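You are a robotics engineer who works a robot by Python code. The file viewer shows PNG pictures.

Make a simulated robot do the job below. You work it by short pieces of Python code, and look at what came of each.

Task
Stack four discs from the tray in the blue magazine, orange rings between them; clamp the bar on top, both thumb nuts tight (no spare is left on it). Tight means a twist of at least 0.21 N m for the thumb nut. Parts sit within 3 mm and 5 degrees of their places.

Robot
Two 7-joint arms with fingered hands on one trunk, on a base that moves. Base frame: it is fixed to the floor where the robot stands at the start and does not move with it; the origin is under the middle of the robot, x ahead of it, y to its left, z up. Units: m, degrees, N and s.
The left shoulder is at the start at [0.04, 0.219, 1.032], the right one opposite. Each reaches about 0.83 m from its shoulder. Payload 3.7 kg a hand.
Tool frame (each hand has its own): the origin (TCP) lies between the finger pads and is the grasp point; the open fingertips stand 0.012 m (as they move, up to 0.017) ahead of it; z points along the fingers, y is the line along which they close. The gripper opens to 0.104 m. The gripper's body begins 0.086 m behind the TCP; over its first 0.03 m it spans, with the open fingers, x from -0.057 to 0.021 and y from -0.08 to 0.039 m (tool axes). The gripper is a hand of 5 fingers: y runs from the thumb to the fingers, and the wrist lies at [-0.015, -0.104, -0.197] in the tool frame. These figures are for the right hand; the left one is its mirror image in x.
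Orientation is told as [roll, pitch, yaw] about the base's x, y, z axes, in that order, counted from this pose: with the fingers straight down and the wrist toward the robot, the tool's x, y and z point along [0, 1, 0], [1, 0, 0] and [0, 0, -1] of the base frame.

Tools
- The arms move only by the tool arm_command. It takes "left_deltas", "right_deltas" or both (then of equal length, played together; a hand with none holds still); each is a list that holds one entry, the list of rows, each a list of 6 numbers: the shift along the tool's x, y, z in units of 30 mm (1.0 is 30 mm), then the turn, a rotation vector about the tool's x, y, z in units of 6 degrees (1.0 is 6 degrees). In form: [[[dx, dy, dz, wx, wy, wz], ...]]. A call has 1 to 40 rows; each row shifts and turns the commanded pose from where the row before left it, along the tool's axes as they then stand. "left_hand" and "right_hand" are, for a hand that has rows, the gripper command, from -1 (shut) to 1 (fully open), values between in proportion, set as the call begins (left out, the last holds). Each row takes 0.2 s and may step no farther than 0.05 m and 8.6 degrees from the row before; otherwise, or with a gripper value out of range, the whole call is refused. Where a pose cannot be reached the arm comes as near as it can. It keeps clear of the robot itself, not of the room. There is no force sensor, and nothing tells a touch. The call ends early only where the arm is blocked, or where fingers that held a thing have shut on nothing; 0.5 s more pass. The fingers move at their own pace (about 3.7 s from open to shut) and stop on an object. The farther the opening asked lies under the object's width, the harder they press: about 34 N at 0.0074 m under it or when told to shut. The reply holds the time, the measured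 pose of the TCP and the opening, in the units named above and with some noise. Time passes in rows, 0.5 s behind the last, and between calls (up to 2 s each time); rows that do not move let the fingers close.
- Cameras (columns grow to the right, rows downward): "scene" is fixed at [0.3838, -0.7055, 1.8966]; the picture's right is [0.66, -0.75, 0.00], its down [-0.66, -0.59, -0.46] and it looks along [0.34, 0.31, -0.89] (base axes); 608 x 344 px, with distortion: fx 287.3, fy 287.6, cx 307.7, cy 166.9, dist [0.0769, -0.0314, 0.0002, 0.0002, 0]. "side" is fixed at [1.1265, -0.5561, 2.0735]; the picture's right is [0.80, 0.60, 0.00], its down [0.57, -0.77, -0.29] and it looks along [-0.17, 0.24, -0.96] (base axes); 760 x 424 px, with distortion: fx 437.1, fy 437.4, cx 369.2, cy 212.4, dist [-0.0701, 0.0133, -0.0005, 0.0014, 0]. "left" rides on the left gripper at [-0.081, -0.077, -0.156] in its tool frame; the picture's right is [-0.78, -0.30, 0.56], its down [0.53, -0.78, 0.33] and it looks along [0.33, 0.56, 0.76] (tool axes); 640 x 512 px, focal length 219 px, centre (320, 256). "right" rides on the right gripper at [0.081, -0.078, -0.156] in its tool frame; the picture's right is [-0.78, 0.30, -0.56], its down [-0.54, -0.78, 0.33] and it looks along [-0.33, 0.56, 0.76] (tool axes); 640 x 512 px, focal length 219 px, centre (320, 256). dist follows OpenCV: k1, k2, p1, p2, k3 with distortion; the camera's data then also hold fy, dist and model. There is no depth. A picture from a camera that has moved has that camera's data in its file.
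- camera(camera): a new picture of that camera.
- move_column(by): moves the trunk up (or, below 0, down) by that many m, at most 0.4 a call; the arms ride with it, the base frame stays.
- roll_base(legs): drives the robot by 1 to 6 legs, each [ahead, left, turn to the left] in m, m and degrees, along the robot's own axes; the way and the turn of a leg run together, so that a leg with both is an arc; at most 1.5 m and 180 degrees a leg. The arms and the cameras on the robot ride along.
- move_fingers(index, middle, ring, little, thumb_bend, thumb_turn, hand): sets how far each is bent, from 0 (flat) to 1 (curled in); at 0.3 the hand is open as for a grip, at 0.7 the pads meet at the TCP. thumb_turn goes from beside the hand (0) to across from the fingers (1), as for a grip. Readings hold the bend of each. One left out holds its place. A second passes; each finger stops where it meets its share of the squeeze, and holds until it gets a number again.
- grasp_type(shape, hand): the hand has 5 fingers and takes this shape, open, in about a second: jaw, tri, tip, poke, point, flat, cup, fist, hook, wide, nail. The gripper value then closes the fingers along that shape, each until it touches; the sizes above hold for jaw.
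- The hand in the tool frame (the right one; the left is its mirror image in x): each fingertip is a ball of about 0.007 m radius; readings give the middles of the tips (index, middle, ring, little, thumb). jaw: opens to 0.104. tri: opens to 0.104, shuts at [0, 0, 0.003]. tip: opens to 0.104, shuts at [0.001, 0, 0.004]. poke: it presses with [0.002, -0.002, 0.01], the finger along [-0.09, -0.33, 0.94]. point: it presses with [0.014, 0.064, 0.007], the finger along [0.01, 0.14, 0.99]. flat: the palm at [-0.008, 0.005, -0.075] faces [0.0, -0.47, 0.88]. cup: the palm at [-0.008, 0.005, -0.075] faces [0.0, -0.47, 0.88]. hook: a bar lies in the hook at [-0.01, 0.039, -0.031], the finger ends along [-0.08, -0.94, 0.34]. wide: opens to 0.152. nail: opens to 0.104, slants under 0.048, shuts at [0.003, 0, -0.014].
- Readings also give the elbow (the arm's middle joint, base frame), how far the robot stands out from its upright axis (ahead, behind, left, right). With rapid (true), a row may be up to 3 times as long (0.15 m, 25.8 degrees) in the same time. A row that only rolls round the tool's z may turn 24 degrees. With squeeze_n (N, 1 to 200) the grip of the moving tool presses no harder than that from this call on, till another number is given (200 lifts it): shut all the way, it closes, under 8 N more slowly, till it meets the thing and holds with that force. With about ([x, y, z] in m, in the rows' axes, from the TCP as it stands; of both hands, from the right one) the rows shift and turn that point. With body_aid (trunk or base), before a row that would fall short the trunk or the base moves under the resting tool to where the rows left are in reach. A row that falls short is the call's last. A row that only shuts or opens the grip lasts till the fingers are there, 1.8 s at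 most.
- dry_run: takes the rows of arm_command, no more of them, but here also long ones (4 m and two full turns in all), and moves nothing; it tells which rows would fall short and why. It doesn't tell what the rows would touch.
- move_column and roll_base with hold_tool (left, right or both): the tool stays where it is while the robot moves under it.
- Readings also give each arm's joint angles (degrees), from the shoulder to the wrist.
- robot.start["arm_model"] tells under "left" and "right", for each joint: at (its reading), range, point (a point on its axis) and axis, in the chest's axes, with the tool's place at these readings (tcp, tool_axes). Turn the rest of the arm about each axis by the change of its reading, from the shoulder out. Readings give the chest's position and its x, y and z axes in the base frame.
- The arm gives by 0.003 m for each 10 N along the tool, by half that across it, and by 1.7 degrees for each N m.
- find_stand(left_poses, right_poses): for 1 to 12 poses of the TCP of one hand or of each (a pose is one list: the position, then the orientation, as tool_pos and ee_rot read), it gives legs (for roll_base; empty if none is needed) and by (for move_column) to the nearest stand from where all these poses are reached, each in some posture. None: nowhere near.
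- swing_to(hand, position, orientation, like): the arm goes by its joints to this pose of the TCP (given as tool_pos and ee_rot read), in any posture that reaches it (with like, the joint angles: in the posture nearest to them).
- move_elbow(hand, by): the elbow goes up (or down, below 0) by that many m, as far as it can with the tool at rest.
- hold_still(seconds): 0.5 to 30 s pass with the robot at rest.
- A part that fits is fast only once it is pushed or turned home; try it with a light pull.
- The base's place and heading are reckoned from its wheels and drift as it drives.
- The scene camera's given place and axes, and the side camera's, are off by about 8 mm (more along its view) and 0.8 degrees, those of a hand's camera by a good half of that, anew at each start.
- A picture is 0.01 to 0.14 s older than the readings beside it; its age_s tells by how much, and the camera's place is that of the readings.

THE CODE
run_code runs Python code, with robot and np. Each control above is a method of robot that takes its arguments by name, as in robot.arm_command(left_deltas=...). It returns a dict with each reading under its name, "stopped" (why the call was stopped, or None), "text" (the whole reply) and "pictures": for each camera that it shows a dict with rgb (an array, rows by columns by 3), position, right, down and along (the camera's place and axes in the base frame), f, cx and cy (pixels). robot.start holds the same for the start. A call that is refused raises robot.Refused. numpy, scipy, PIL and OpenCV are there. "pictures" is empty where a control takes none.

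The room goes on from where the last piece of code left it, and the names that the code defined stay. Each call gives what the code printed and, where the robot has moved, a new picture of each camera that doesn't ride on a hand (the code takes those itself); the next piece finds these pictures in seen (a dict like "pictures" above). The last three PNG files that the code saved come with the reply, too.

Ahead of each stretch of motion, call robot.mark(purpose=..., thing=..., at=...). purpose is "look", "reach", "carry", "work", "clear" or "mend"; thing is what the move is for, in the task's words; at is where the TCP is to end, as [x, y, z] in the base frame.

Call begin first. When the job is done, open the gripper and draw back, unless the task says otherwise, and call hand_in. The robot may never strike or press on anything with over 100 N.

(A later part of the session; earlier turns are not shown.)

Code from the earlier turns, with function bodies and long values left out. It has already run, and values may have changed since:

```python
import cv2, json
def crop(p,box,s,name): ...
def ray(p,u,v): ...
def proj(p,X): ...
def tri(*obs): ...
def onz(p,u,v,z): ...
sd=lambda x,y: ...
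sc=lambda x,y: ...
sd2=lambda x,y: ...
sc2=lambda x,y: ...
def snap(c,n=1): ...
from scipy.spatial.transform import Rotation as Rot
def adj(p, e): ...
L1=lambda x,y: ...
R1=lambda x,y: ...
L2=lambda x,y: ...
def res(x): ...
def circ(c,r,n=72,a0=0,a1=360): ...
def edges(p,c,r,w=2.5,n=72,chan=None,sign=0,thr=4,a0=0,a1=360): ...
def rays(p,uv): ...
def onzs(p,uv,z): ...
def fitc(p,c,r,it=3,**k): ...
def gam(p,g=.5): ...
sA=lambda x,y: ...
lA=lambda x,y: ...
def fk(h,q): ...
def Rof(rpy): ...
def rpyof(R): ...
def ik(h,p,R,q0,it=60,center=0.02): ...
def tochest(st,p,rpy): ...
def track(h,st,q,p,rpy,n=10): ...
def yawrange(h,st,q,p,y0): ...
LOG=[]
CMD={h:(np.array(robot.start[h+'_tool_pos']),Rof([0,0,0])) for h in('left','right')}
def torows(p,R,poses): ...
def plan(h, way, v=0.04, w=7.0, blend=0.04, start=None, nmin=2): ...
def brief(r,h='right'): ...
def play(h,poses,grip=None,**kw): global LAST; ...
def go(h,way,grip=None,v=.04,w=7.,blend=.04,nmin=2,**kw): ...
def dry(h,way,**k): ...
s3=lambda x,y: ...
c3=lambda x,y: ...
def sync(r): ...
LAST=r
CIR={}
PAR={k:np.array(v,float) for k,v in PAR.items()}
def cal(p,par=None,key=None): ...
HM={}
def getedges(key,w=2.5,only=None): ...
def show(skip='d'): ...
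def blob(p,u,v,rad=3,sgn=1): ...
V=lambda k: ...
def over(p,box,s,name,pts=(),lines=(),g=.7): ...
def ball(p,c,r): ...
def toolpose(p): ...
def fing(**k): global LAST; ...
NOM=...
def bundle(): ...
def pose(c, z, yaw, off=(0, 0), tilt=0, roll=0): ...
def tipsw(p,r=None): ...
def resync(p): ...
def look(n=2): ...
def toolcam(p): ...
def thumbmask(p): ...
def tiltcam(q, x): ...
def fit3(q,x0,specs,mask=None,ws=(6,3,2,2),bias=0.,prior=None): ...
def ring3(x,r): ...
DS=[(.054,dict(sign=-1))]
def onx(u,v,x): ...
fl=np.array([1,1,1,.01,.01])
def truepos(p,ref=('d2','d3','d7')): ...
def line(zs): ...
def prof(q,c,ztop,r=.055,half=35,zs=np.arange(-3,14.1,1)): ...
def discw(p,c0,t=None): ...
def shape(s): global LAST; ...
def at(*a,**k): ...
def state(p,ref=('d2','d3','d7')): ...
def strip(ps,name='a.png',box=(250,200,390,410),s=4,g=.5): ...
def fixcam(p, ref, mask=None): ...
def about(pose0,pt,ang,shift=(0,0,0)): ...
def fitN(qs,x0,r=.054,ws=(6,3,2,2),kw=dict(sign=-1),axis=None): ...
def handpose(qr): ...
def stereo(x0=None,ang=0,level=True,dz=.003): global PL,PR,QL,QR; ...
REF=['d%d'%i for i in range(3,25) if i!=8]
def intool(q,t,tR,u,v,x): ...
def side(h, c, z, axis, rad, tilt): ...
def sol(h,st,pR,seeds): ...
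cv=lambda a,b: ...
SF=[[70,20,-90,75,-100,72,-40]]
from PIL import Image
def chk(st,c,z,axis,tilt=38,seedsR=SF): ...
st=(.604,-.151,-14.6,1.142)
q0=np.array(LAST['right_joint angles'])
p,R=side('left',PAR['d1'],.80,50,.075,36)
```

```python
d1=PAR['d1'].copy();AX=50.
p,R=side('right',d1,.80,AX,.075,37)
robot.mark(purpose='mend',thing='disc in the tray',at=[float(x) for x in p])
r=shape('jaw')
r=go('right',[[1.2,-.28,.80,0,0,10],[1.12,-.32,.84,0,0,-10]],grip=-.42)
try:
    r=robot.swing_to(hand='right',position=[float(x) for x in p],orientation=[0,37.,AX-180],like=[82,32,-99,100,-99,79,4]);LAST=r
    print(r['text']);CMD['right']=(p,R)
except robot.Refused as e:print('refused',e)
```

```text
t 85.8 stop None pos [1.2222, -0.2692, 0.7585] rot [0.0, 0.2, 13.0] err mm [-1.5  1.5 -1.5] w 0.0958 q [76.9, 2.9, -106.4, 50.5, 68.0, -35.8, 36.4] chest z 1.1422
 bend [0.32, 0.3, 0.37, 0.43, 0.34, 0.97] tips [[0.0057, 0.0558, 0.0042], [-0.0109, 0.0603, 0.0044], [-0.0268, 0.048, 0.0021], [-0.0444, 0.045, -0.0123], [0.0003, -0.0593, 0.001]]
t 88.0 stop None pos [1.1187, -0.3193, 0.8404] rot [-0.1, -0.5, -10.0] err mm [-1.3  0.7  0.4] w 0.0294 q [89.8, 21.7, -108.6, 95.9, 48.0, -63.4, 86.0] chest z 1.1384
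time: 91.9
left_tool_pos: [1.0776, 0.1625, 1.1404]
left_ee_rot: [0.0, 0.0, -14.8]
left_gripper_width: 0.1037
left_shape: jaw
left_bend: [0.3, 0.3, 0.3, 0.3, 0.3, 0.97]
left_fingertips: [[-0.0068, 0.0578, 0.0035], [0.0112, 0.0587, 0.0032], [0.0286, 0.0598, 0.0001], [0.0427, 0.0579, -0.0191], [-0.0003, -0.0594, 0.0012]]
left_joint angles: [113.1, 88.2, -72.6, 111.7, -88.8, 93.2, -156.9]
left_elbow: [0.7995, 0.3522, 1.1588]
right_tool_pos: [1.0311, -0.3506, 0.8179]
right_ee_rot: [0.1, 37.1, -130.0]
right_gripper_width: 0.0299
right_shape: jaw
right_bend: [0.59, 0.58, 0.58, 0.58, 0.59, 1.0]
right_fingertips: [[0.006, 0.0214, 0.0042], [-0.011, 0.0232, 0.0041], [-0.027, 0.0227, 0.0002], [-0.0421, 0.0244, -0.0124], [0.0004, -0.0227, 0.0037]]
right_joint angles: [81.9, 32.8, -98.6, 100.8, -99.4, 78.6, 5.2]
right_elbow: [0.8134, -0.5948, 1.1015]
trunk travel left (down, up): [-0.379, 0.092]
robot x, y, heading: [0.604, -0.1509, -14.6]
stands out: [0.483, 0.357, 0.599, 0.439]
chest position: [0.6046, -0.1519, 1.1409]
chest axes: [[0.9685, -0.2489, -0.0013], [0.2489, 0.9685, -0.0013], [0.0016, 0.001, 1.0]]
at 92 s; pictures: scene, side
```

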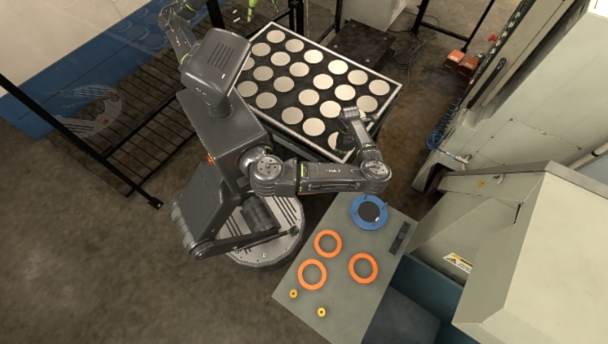

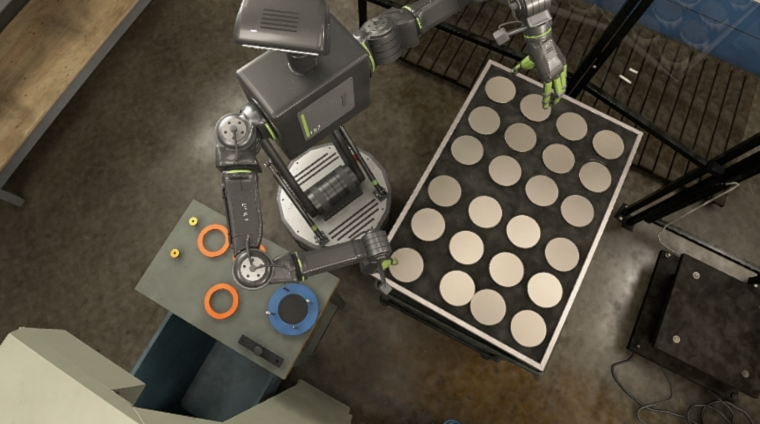

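```python
TIP={'right':np.array([-.0025,.0223,.0042]),'left':np.array([.0025,.0223,.0042])}
H=('left','right');OFF={h:np.zeros(3) for h in H}
def sv(h,c,z,axis,rad,tilt):
    p,R=side(h,c,z,axis,rad,tilt);return np.r_[p+OFF[h],0,tilt,axis-180*(h=='right')]
def plan2(ways,v=.04,w=7.,blend=.04,nmin=2):
    n=max(len(plan(h,ways[h],v,w,blend,nmin=nmin)) for h in H)
    return {h:plan(h,ways[h],v,w,blend,nmin=n) for h in H}
def rows2(P):return {h+'_deltas':[torows(*CMD[h],P[h])] for h in H}
def brief2(r):
    print('t',r['time'],'stop',r['stopped'],'chest z',r['chest position'][2],'base',r['robot x, y, heading'])
    for h in H:
        p=np.array(r[h+'_tool_pos']);R=Rof(r[h+'_ee_rot']);T=np.array(r[h+'_fingertips'])
        print(' ',h,p,r[h+'_ee_rot'],'err',np.round((p-CMD[h][0])*1e3,1),'q',np.round(r[h+'_joint angles']),'tips',T[0],T[1],'w',(p+T[:2]@R.T).ravel())
def play2(P,grip=None,**kw):
    global LAST
    A=rows2(P);n=len(P['left'])
    for i in range(0,n,40):
        a={k:[v[0][i:i+40]] for k,v in A.items()}
        if grip and i==0:a.update({h+'_hand':g for h,g in grip.items()})
        r=robot.arm_command(**a,**kw);LOG.append({k:v for k,v in r.items() if k!='pictures'});LAST=r
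        if r['stopped']:print(r['text']);sync(r);return r
    for h in H:CMD[h]=P[h][-1]
    brief2(r);return r
W={'left':[sv('left',d1,.85,AX,.10,37),sv('left',d1,.742,AX,.070,37)],'right':[sv('right',d1,.742,AX,.070,37)]}
P=plan2(W,blend=.1)
W2={h:W[h]+[sv(h,d1,.721,AX,.05,37),sv(h,d1,.85,AX,.05,47)] for h in H}
P2=plan2(W2,blend=.001)
print(len(P['left']),robot.dry_run(**rows2(P))['text'])
Pc={h:P[h]+plan(h,[sv(h,d1,.721,AX,.05,37)],start=P[h][-1],nmin=4)for h in H}
Pc={h:Pc[h]+plan(h,[sv(h,d1,.85,AX,.05,47)],start=Pc[h][-1],nmin=8)for h in H}
print(len(Pc['left']),robot.dry_run(**rows2(Pc))['text'])
q=snap('right',2);Image.fromarray(q['rgb']).resize((1280,1024),Image.BICUBIC).save('a.png')
```

```text
18 every row is in reach
left fingertips at the last pose, as now bent (base frame): [[1.137, -0.23, 0.722], [1.124, -0.219, 0.721], [1.113, -0.206, 0.724], [1.107, -0.189, 0.741], [1.073, -0.297, 0.794]]
right fingertips at the last pose, as now bent (base frame): [[1.029, -0.363, 0.743], [1.016, -0.353, 0.742], [1.002, -0.344, 0.745], [0.985, -0.341, 0.754], [1.047, -0.332, 0.771]]
30 every row is in reach
left fingertips at the last pose, as now bent (base frame): [[1.122, -0.249, 0.826], [1.108, -0.238, 0.824], [1.098, -0.224, 0.826], [1.094, -0.205, 0.841], [1.066, -0.305, 0.912]]
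right fingertips at the last pose, as now bent (base frame): [[1.042, -0.348, 0.851], [1.028, -0.337, 0.85], [1.014, -0.329, 0.853], [0.996, -0.327, 0.859], [1.057, -0.321, 0.884]]
at 92 s; pictures: scene, side, a.png
```

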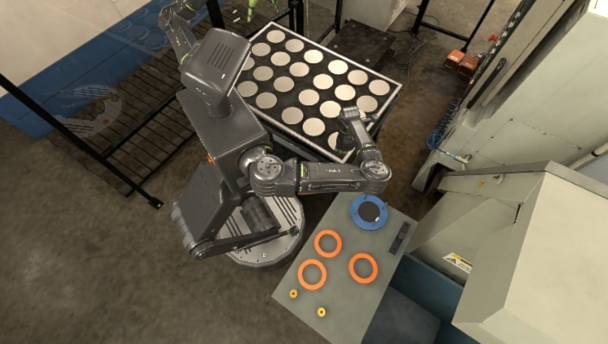

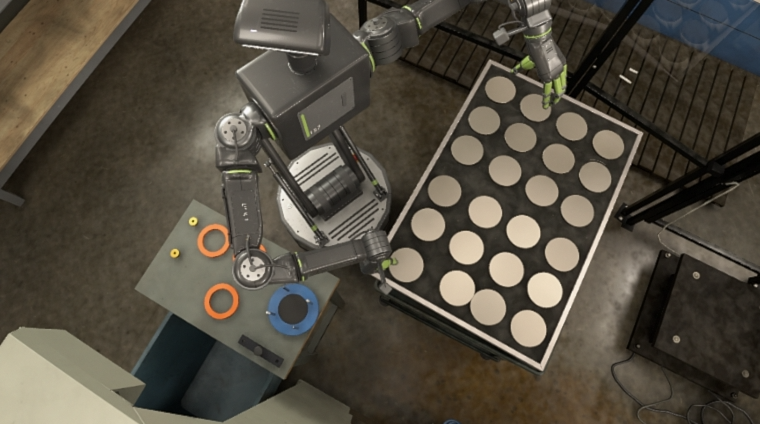

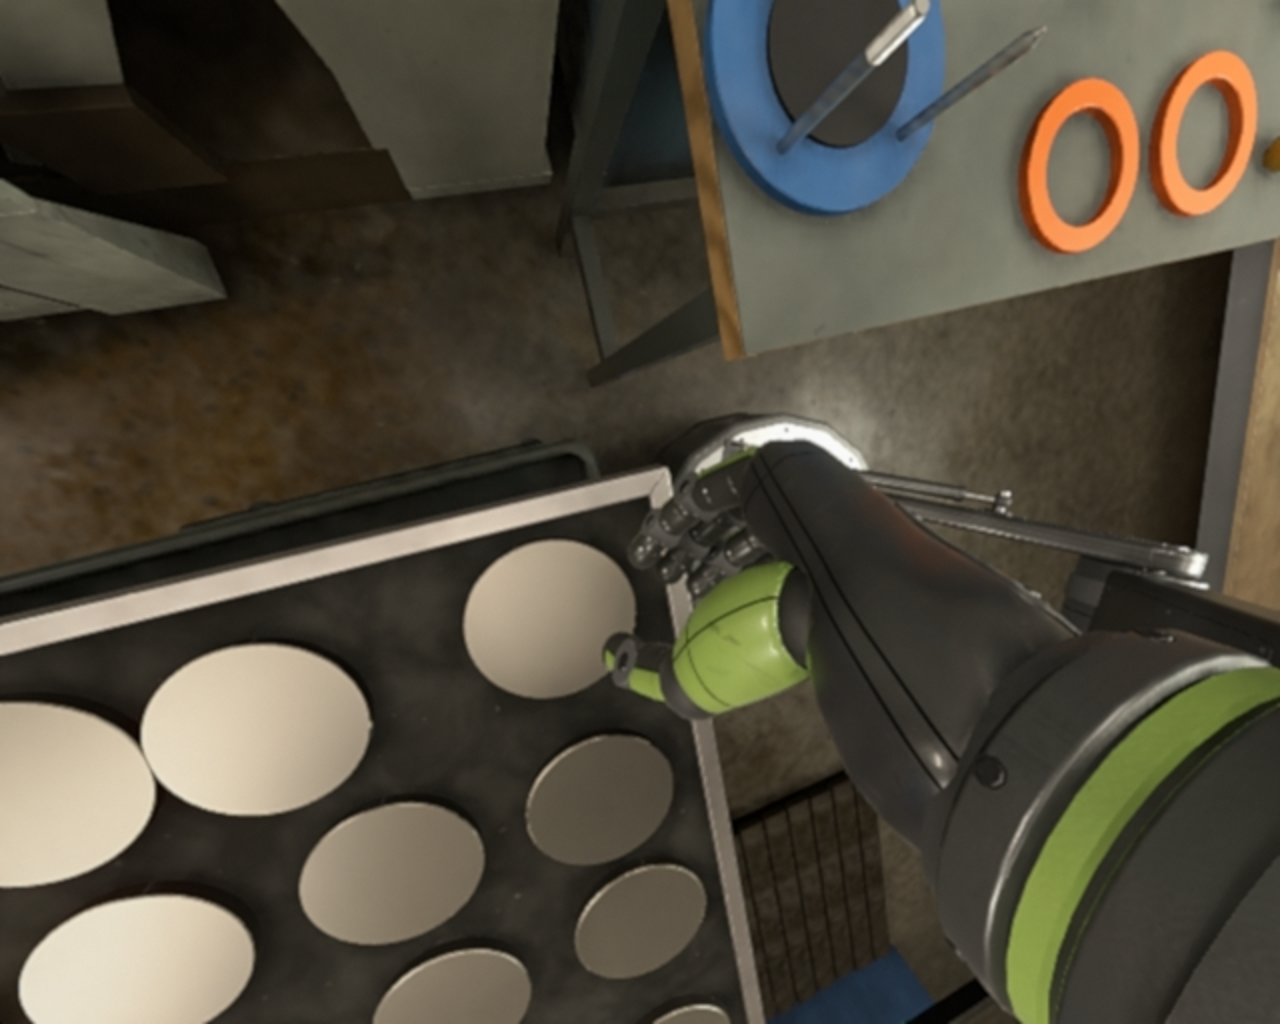

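```python
QR_hover=q
robot.mark(purpose='reach',thing='disc in the tray',at=[float(x) for x in W['left'][-1][:3]])
r=play2(P,grip={'left':-.42})
def pair(name='a.png',g=.6,box=(170,170,470,430),s=3,lines=(),pts=(),cams=None):
    global PL,PR
    if cams is None:PL=snap('left',2);PR=snap('right',2);cams=(cal(PL),cal(PR))
    ims=[]
    for q in cams:
        over(q,box,s,'t.png',pts,lines,g);ims.append(np.array(Image.open('t.png')))
    import os;os.remove('t.png')
    Image.fromarray(np.hstack(ims)).save(name)
def tipsW(r,h):return np.array(r[h+'_tool_pos'])+np.array(r[h+'_fingertips'])@Rof(r[h+'_ee_rot']).T
pair(lines=[ring3(np.r_[d1,.7237,0,0],.054)],pts=[tipsW(r,h) for h in H])
```

```text
t 96.6 stop None chest z 1.1435 base [0.604, -0.1509, -14.6]
  left [ 1.1035 -0.2612  0.7605] [0.1, 37.2, 50.2] err [-1.5  1.9  1.7] q [  72.   16.  -91.   70. -104.   78.  -59.] tips [-0.0063  0.0223  0.0037] [0.0111 0.0222 0.0051] w [ 1.1183 -0.2533  0.7441  1.1043 -0.2429  0.743 ]
  right [ 1.0334 -0.3483  0.7588] [0.0, 37.1, -130.2] err [-1.2 -1.3  0. ] q [  76.   30. -101.   95. -105.   73.    5.] tips [0.006  0.0214 0.0042] [-0.011   0.0232  0.0041] w [ 1.0286 -0.3633  0.7425  1.0147 -0.3534  0.7415]
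at 97 s; pictures: scene, side, a.png
```

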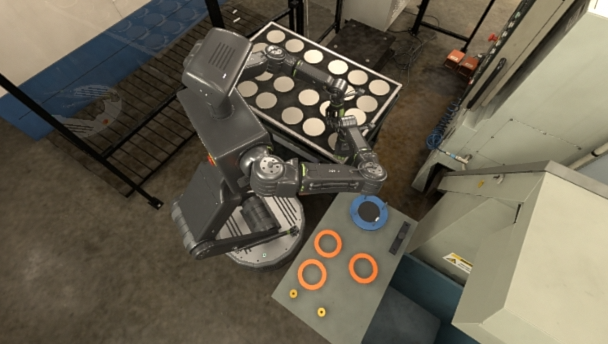

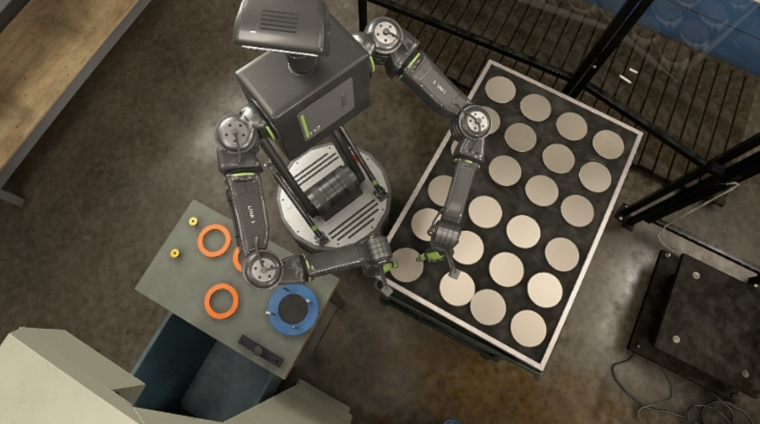

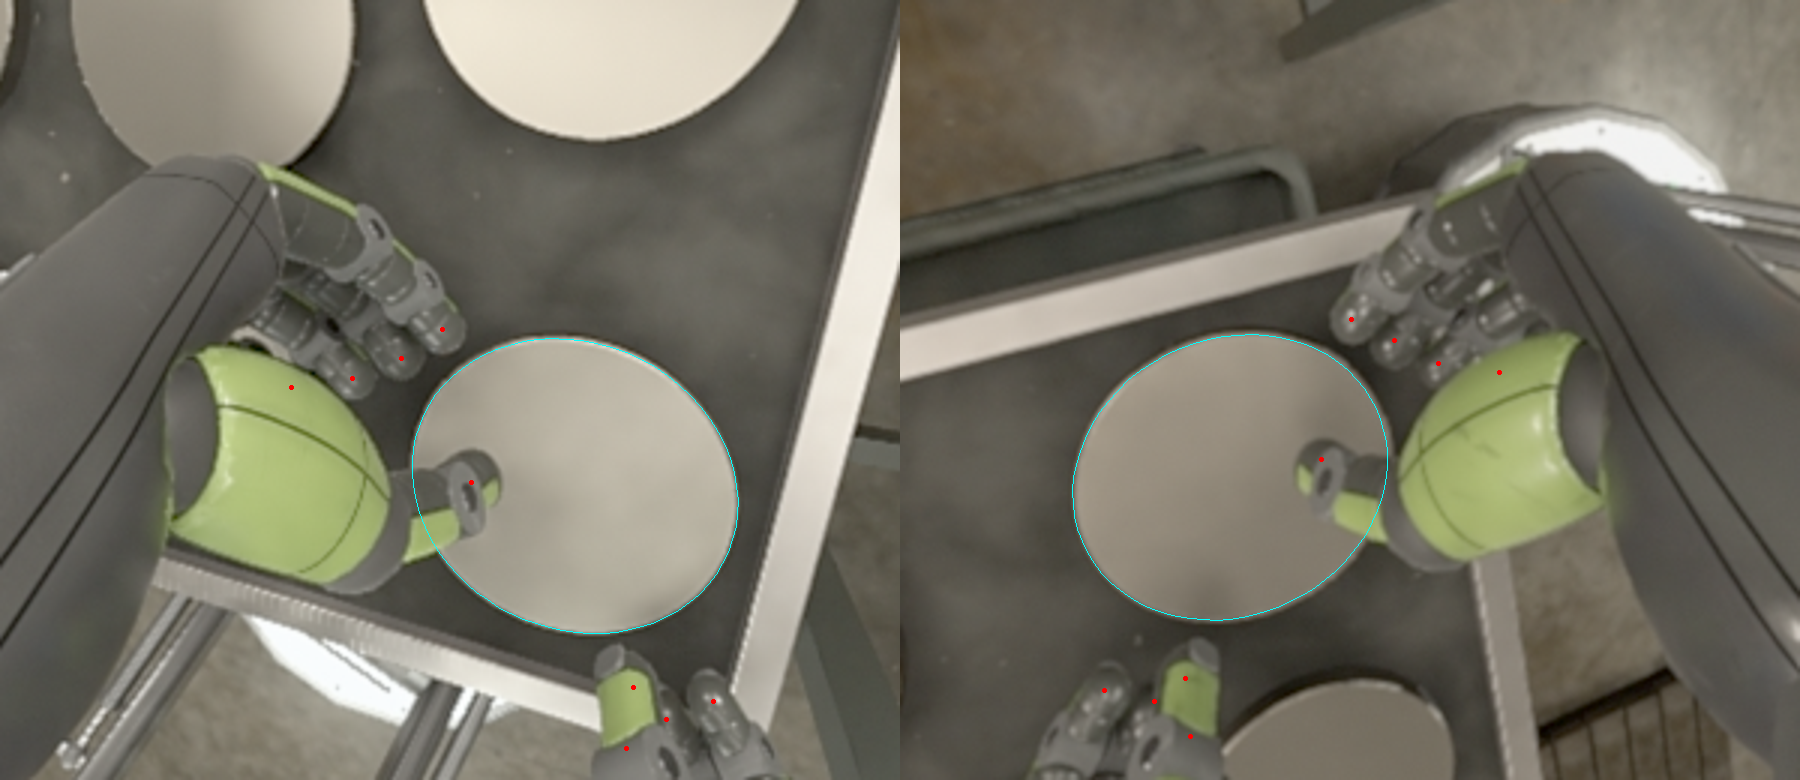

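```python
print(REF,CIR['d3'],CIR['r2o'],CIR['r2i'],CIR['pad'],CIR['plate'],CIR['nut1'],DS,fl,NOM.keys())
im=np.hstack([np.where(HM[h][...,None]>0,gam(p,.6)*np.array([1,.8,.8]),gam(p,.6)).astype(np.uint8) for h,p in(('left',PL),('right',PR))])
Image.fromarray(im).resize((1920,768),Image.BICUBIC).save('a.png')
```

```text
['d3', 'd4', 'd5', 'd6', 'd7', 'd9', 'd10', 'd11', 'd12', 'd13', 'd14', 'd15', 'd16', 'd17', 'd18', 'd19', 'd20', 'd21', 'd22', 'd23', 'd24'] ['d3', 'zd', 'rd', {'sign': -1}] ['r2', 'zr', 'ro', {'sign': -1, 'chan': [1, 0, 0]}] ['r2', 'zr', 'ri', {'sign': 1, 'chan': [1, 0, 0]}] ['mag', 'zpad', 'rpad', {'sign': 1, 'chan': [0, 0, 1]}] ['mag', 'zpl', 'rpl', {'sign': -1, 'chan': [-1, 0, 1]}] ['nut1', 'zn', 'rn', {'sign': -1, 'chan': [1, 0, 0]}] [(0.054, {'sign': -1})] [1.   1.   1.   0.01 0.01] dict_keys(['right', 'left'])
at 97 s; pictures: a.png
```

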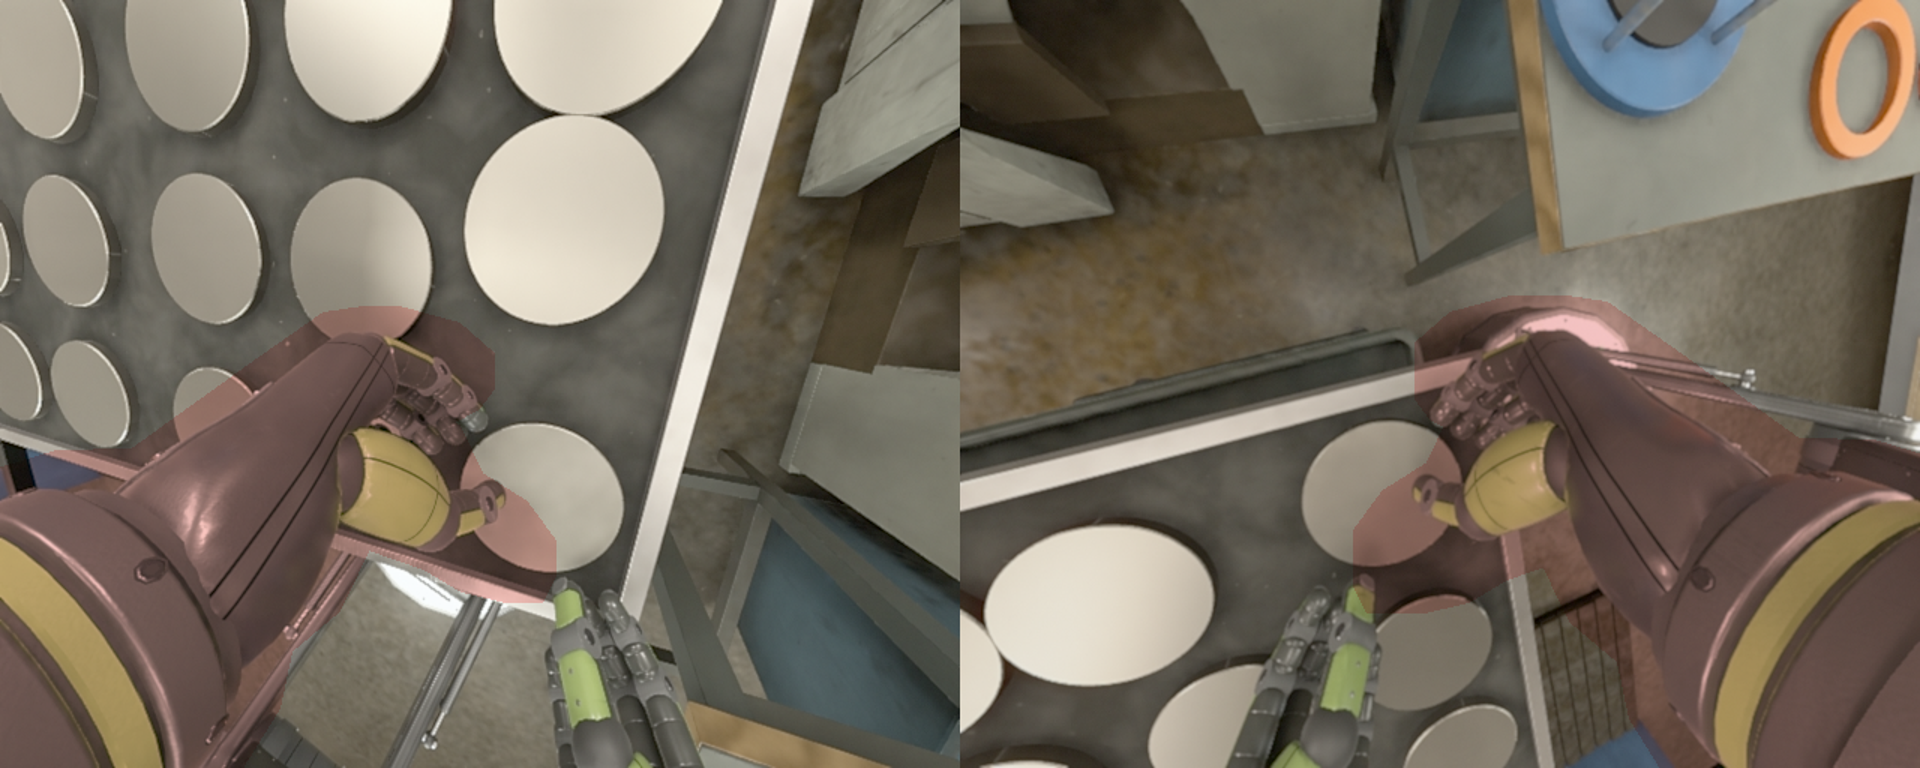

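```python
poly=np.array([(0,485),(120,485),(330,329),(392,330),(454,363),(494,413),(484,437),(444,459),(452,483),(490,475),(511,493),(498,524),(462,548),(410,558),(335,535),(305,600),(265,768),(0,768)])/1.5
M2={}
for h in H:
    m=np.zeros((512,640),np.uint8);pp=poly if h=='left' else np.c_[641-poly[:,0],poly[:,1]-3]
    cv2.fillPoly(m,[pp.round().astype(np.int32)],1);M2[h]=cv2.dilate(m,np.ones((5,5),np.uint8))
OT={'left':'right','right':'left'}
def mask2(p,r=None):
    r=r or LAST;h=p['name'];o=OT[h];q=cal(p);m=M2[h].copy();R=Rof(r[o+'_ee_rot']);T=tipsW(r,o)
    sph=np.array([v for v in np.random.RandomState(0).randn(60,3)]);sph/=np.linalg.norm(sph,axis=1)[:,None]
    for i,t in enumerate(T):
        X=np.vstack([t+sph*.011,t+R@np.array([0,.015 if i<4 else -.02,-.05])+sph*.018,t+R@np.array([0,-.02,-.10])+sph*.025])
        X=X[(X-q['position'])@q['along']>.02]
        if len(X)>3:cv2.fillConvexPoly(m,cv2.convexHull(np.clip(proj(q,X),-3000,3000).round().astype(np.int32)),1)
    return m
def handpose2(q):
    h=q['name'];C=np.stack([q['right'],q['down'],q['along']],1);tc=adj(NOM[h],PAR['m_'+h]);tR=C@np.stack([tc['right'],tc['down'],tc['along']]);return q['position']-tR@tc['position'],tR
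BI={'left':.37,'right':.5}
def meas2(x0,ref=None,axis=None,flat=False,new=True,show=True,name='a.png'):
    global PP,QQ,MM
    if new:PP={h:snap(h,2) for h in H}
    MM={h:mask2(PP[h]) for h in H};QQ={h:(fixcam(PP[h],ref,MM[h]) if ref else cal(PP[h])) for h in H}
    x,ni,n=fitN([(QQ[h],MM[h],BI[h]) for h in H],np.r_[x0[:3],0,0],ws=(8,4,2,2));print('disc',x,ni,n)
    Rd=Rot.from_rotvec([x[3],x[4],0],degrees=True).as_matrix()@Rot.from_euler('z',axis,degrees=True).as_matrix()
    for h in H:
        t,tR=handpose2(QQ[h]);T=t+np.array(LAST[h+'_fingertips'])@tR.T;rel=(T-x[:3])@Rd
        x1=fit3(QQ[h],x,DS,MM[h],bias=BI[h],prior=fl,ws=(3,2,2))[0]
        print(' ',h,'true-cmd',np.round((t-CMD[h][0])*1e3,1),'rot',np.round(rpyof(tR),1),'mono-stereo',np.round((x1-x)[:3]*1e3,1),'tip z',T[:2,2],'\n     tips r',np.round(np.linalg.norm(rel[:3,:2],axis=1)*1e3,1),'lat',np.round(rel[:2,1]*1e3,1),'z rel top',np.round(rel[:3,2]*1e3,1))
    if show:pair(name,lines=[ring3(x,.054)],cams=[QQ[h] for h in H],box=(190,200,450,450),s=3)
    return x
x=meas2(np.r_[d1,.7237],REF,AX)
```

```text
disc [ 1.0678 -0.303   0.7246 -0.0316  0.4442] 176 193
  left true-cmd [-0.   1.3  2.5] rot [ 0.1 37.1 50.2] mono-stereo [ 0.  -0.2 -0.3] tip z [0.7449 0.7438] 
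     tips r [71.3 70.5 77.6] lat [-8.1  9.3] z rel top [20.7 19.6 24.1]
  right true-cmd [-0.5  0.7 -0.1] rot [   0.    37.1 -130.2] mono-stereo [-0.4  0.3 -0.1] tip z [0.7424 0.7414] 
     tips r [69.8 71.4 77. ] lat [-7.9  9.1] z rel top [17.5 16.4 19.7]
at 97 s; pictures: a.png
```

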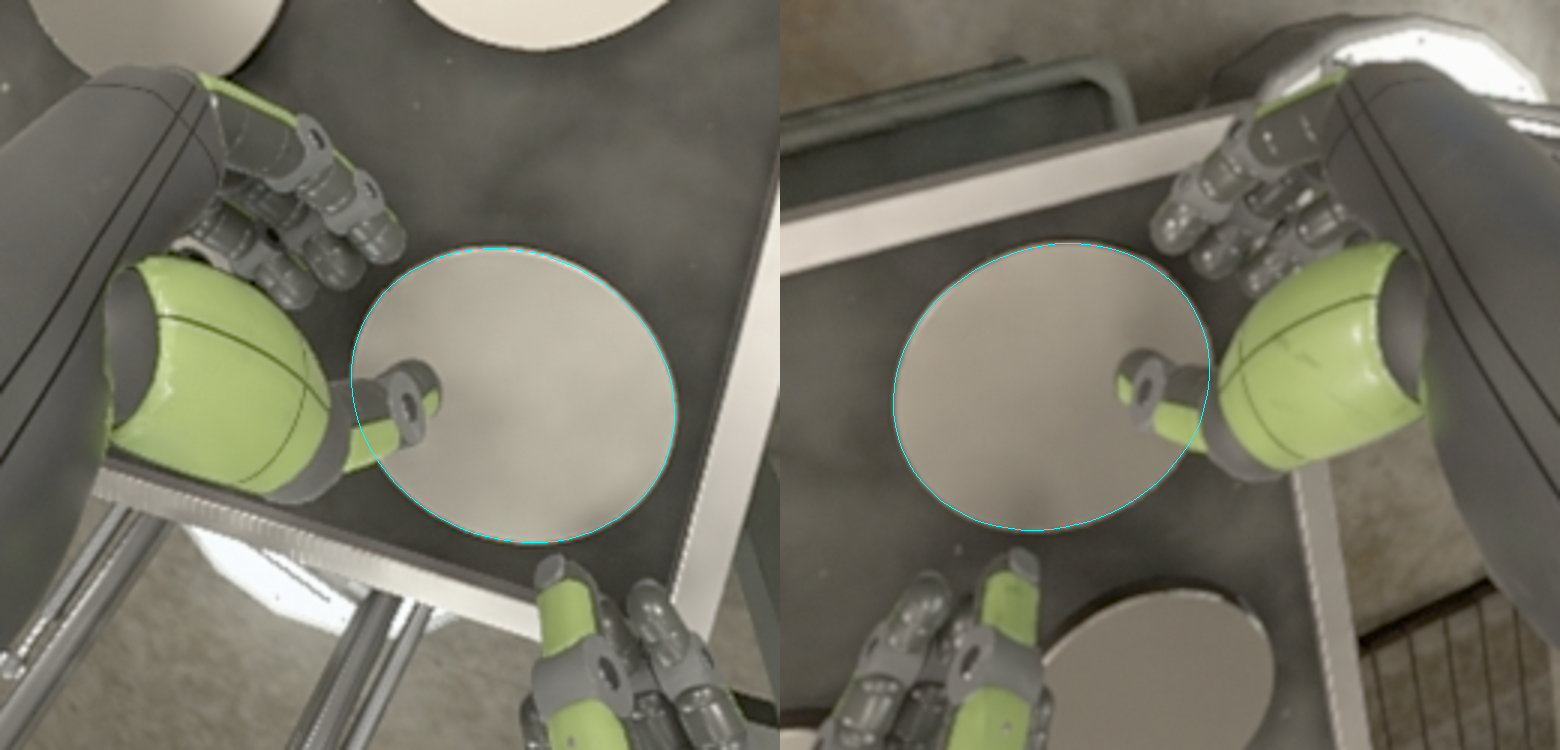

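```python
OFF['left']=np.array([.0005,-.0014,-.0021]);OFF['right']=np.array([.0005,-.0003,0])
c=np.array([1.0676,-.3028])
def seq2(states):
    return {h:[(lambda v:(v[:3],Rof(v[3:])))(sv(h,s[:2],s[2],s[3],s[4],s[5])) for s in states] for h in H}
S_=[(*c,z,AX,rad,37) for z,rad in[(.738,.069),(.731,.067),(.7255,.065),(.7228,.063),(.7215,.061),(.721,.059),(.7208,.057),(.7206,.055),(.7205,.0535)]]
P=seq2(S_)
robot.mark(purpose='reach',thing='disc in the tray',at=[float(v) for v in P['right'][-1][0]])
r=play2(P);ST=S_[-1]
x=meas2(x,REF,AX)
```

```text
t 98.9 stop None chest z 1.1429 base [0.604, -0.1509, -14.6]
  left [ 1.0963 -0.2704  0.7385] [0.1, 36.4, 50.4] err [1.7 6.1 3.3] q [  70.   13.  -92.   67. -106.   76.  -58.] tips [-0.0058  0.0229  0.0043] [0.0106 0.0226 0.0044] w [ 1.1109 -0.2619  0.7214  1.0981 -0.2516  0.7216]
  right [ 1.0425 -0.3375  0.738 ] [-0.1, 36.2, -130.4] err [-2.9 -3.5  0.7] q [  74.   26. -102.   90. -105.   72.    4.] tips [0.0058 0.0226 0.0035] [-0.0113  0.0236  0.0045] w [ 1.0364 -0.3536  0.7218  1.0233 -0.3427  0.7204]
disc [ 1.0677 -0.3032  0.7245 -0.0752  0.5869] 118 121
  left true-cmd [3.1 4.7 4.6] rot [ 0.1 36.3 50.3] mono-stereo [-0.  0. -0.] tip z [0.7227 0.7228] 
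     tips r [59.9 59.4 66.1] lat [-8.6  7.8] z rel top [-1.3 -1.3  2.9]
  right true-cmd [-3.1 -3.8  0.8] rot [  -0.    36.3 -130.2] mono-stereo [ 0.1  0.  -0.1] tip z [0.7219 0.7205] 
     tips r [59.5 59.7 65.5] lat [-8.5  8.6] z rel top [-3.  -4.5 -0.6]
at 99 s; pictures: scene, side, a.png
```

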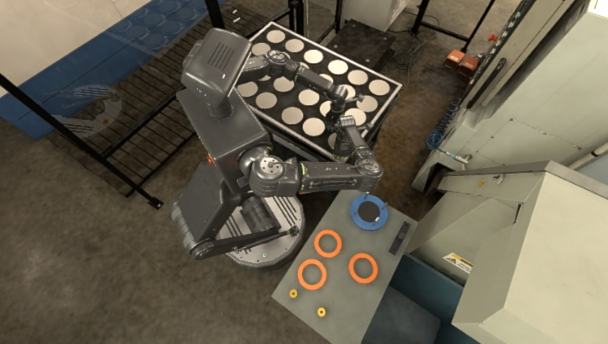

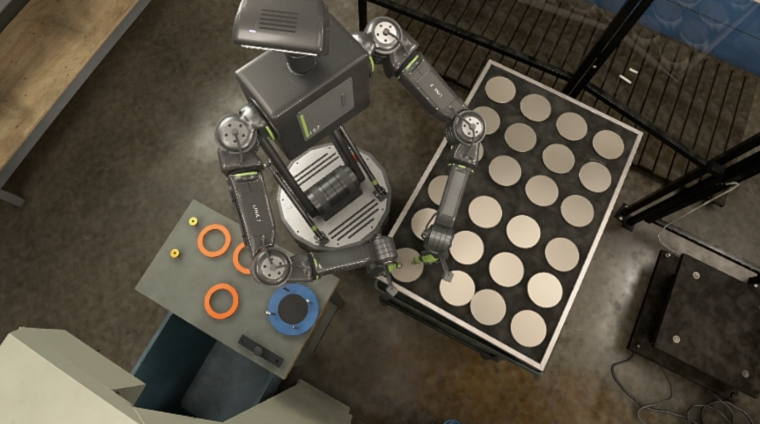

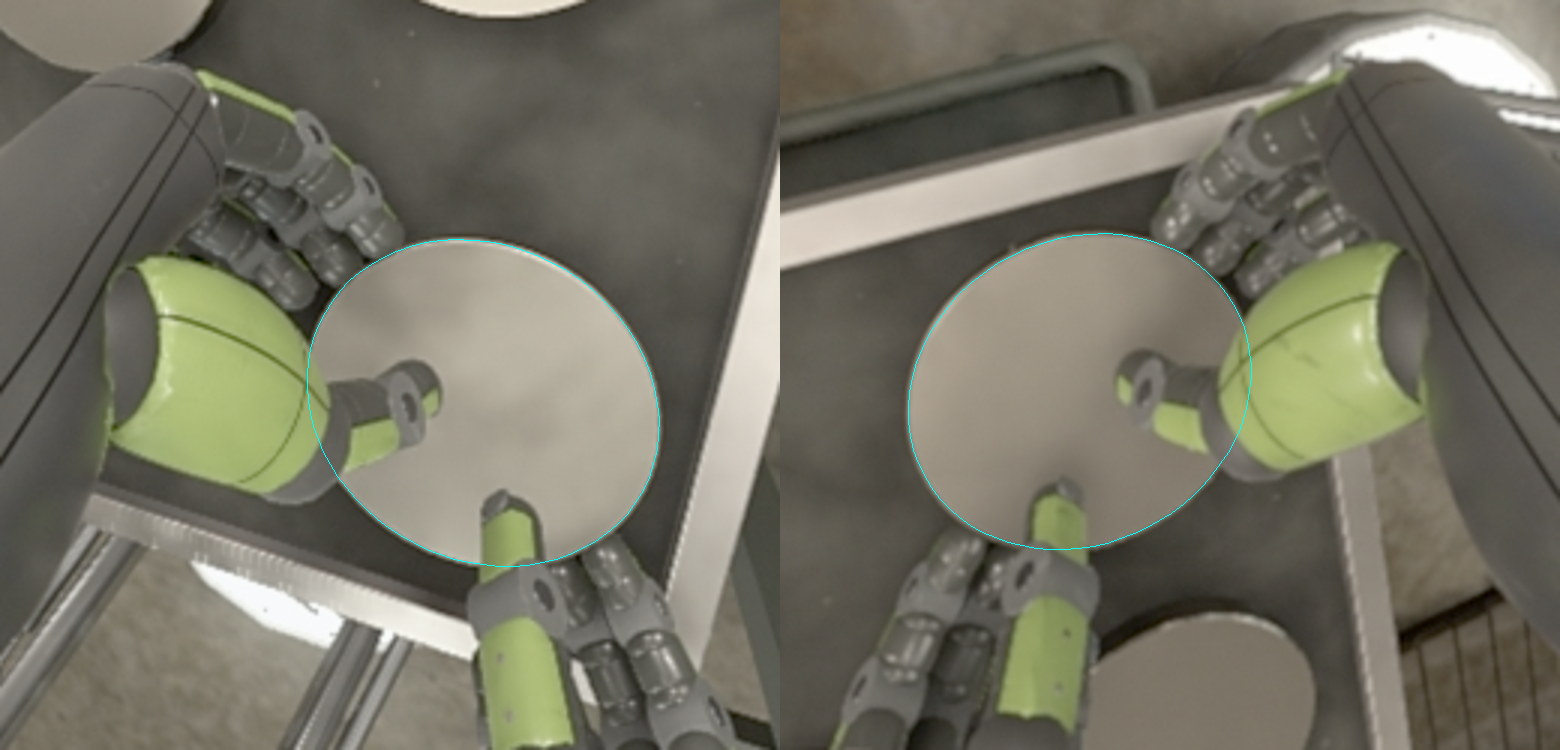

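```python
S_=[(*c,z,AX,rad,t) for z,rad,t in[(.7205,.0525,38),(.7205,.0515,40.5),(.721,.051,43),(.723,.051,45.5),(.727,.051,47),(.732,.051,47),(.735,.051,47)]]
P=seq2(S_)
robot.mark(purpose='carry',thing='disc',at=[float(v) for v in P['right'][-1][0]])
r=play2(P);ST=S_[-1]
x=meas2(np.r_[c,.738],REF,AX)
```

```text
t 100.8 stop None chest z 1.1425 base [0.6041, -0.1508, -14.6]
  left [ 1.0928 -0.2743  0.753 ] [0.3, 46.8, 50.1] err [-2.2  1.7  0.9] q [ 68.  16. -88.  67. -99.  74. -66.] tips [-0.0048  0.0197  0.0046] [0.0108 0.015  0.0006] w [ 1.103  -0.2696  0.7355  1.0908 -0.2598  0.7417]
  right [ 1.0444 -0.3346  0.7554] [0.3, 46.8, -129.5] err [-0.6 -0.1  1.2] q [  72.   33.  -99.   97. -109.   64.    4.] tips [0.0068 0.0208 0.0037] [-0.0098  0.0132  0.0015] w [ 1.0423 -0.3479  0.7377  1.0318 -0.3345  0.7447]
disc [ 1.0681 -0.302   0.7245 -0.196   1.147 ] 107 111
  left true-cmd [0.1 1.8 3.2] rot [ 0.4 46.8 50.1] mono-stereo [-0.3 -0.4 -0.8] tip z [0.7377 0.744 ] 
     tips r [49.  48.8 59.4] lat [-7.4  8.3] z rel top [14.1 20.1 15.6]
  right true-cmd [-0.1  1.1  0.9] rot [   0.3   46.6 -129.6] mono-stereo [-0.3 -0.1  0.4] tip z [0.7375 0.7444] 
     tips r [51.5 47.9 60. ] lat [-9.2  7.6] z rel top [12.3 19.1 12.7]
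at 101 s; pictures: scene, side, a.png
```

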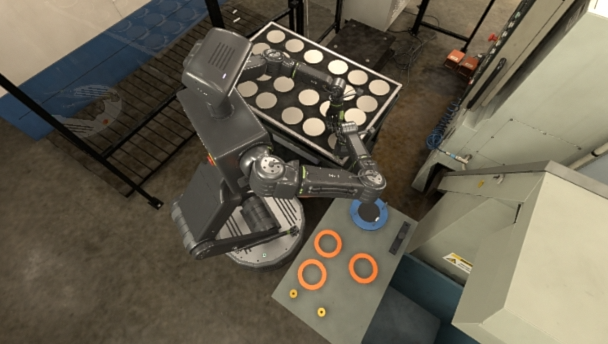

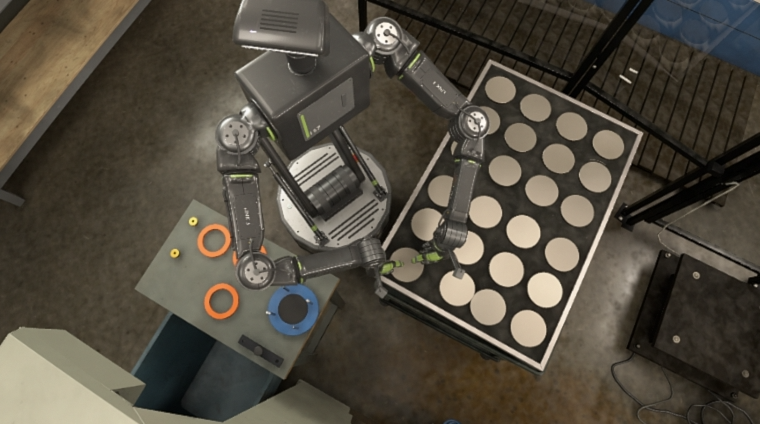

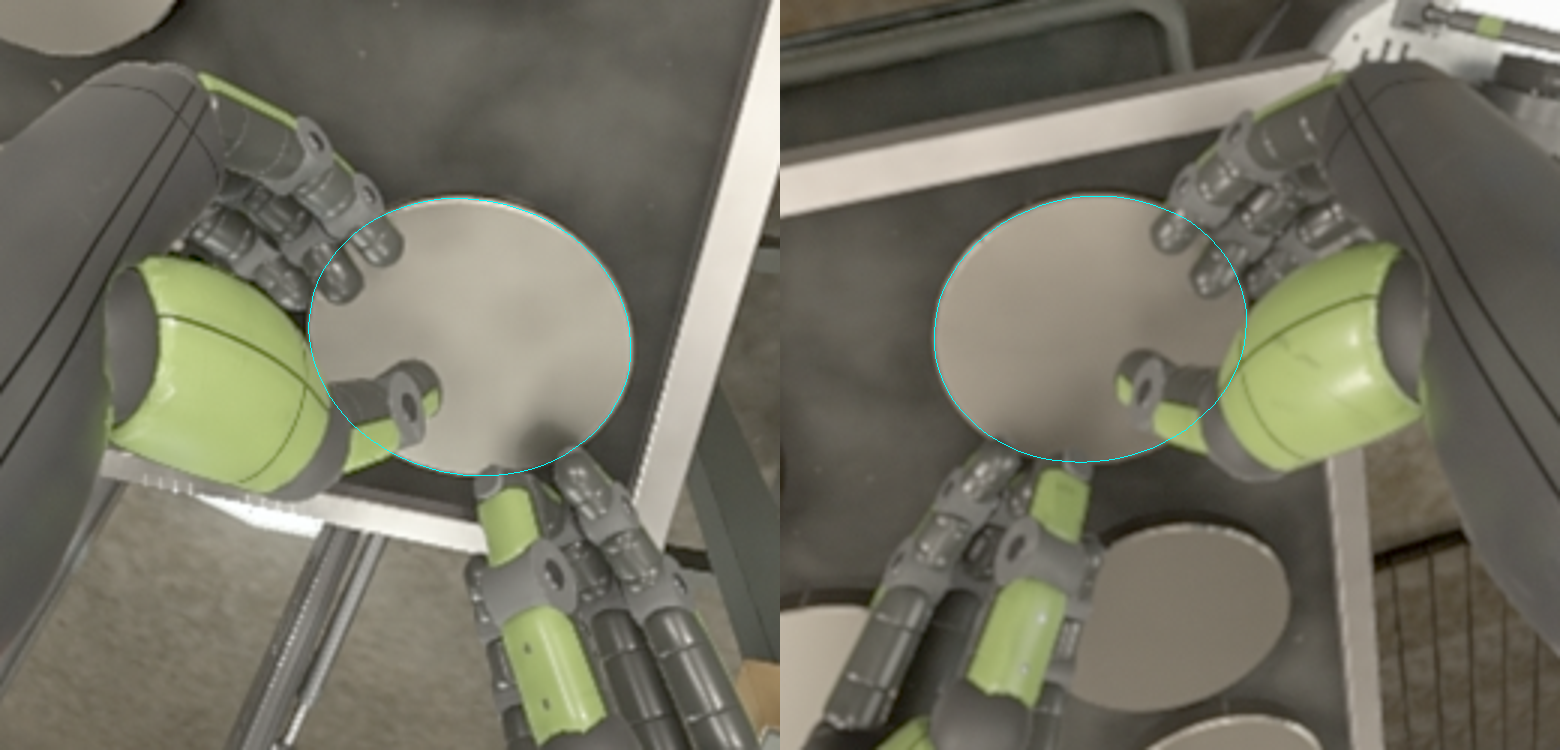

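```python
for r in LOG[-3:]+[robot.camera(camera='side')]:
    print(r['time'])
    for h in H:print('  ',h,r[h+'_gripper_width'],r[h+'_bend'],r[h+'_fingertips'],r[h+'_joint angles'])
pair('a.png',g=.45,box=(260,330,450,500),s=5,cams=[QQ['left']],pts=[tipsW(LAST,'right')])
pair('b.png',g=.45,box=(240,210,350,320),s=8,cams=[QQ['left']],pts=[tipsW(LAST,'left')])
q=snap('side',3);over(cal(q),(360,220,470,300),10,'c.png',[tipsW(LAST,h) for h in H],g=.6)
```

```text
96.6
   left 0.0286 [0.58, 0.59, 0.59, 0.58, 0.59, 1.0] [[-0.0063, 0.0223, 0.0037], [0.0111, 0.0222, 0.0051], [0.0268, 0.0223, -0.0007], [0.0418, 0.0248, -0.0118], [-0.0002, -0.0231, 0.0024]] [71.9, 15.6, -91.3, 70.1, -104.5, 78.2, -59.2]
   right 0.0299 [0.59, 0.58, 0.58, 0.58, 0.59, 1.0] [[0.006, 0.0214, 0.0042], [-0.011, 0.0232, 0.0041], [-0.027, 0.0227, 0.0002], [-0.0421, 0.0244, -0.0124], [0.0004, -0.0227, 0.0037]] [75.9, 29.9, -101.2, 95.4, -104.6, 73.2, 4.6]
98.9
   left 0.0312 [0.58, 0.58, 0.59, 0.58, 0.59, 1.0] [[-0.0058, 0.0229, 0.0043], [0.0106, 0.0226, 0.0044], [0.0268, 0.0223, -0.0007], [0.0418, 0.0248, -0.0118], [-0.0002, -0.0231, 0.0024]] [70.0, 12.9, -92.5, 67.2, -106.1, 76.5, -58.5]
   right 0.031 [0.58, 0.57, 0.58, 0.58, 0.59, 1.0] [[0.0058, 0.0226, 0.0035], [-0.0113, 0.0236, 0.0045], [-0.027, 0.0227, 0.0002], [-0.0421, 0.0244, -0.0124], [0.0004, -0.0227, 0.0037]] [73.9, 26.3, -101.7, 90.2, -105.3, 72.5, 3.7]
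100.8
   left 0.0279 [0.6, 0.65, 0.59, 0.58, 0.59, 1.0] [[-0.0048, 0.0197, 0.0046], [0.0108, 0.015, 0.0006], [0.0268, 0.0223, -0.0007], [0.0418, 0.0248, -0.0118], [-0.0002, -0.0231, 0.0024]] [68.5, 16.4, -87.5, 66.8, -98.7, 74.5, -65.9]
   right 0.028 [0.6, 0.68, 0.58, 0.58, 0.59, 1.0] [[0.0068, 0.0208, 0.0037], [-0.0098, 0.0132, 0.0015], [-0.027, 0.0227, 0.0002], [-0.0421, 0.0244, -0.0124], [0.0004, -0.0227, 0.0037]] [72.4, 33.2, -99.3, 97.3, -108.7, 63.8, 3.6]
Traceback (most recent call last):
  File "code77", line 3, in <module>
    print(r['time'])
          ~^^^^^^^^
KeyError: 'time'
at 101 s; pictures: none, as the robot has not moved
```

```python
pair('a.png',g=.45,box=(260,330,450,500),s=5,cams=[QQ['left']],pts=[tipsW(LAST,'right')])
pair('b.png',g=.45,box=(240,210,350,320),s=8,cams=[QQ['left']],pts=[tipsW(LAST,'left')])
q=snap('right',3);pair('c.png',g=.45,box=(290,210,400,320),s=8,cams=[cal(q)],pts=[tipsW(LAST,'right')])
print(q['reads'][0]['text'])
```

```text
taken
at 101 s; pictures: a.png, b.png, c.png
```

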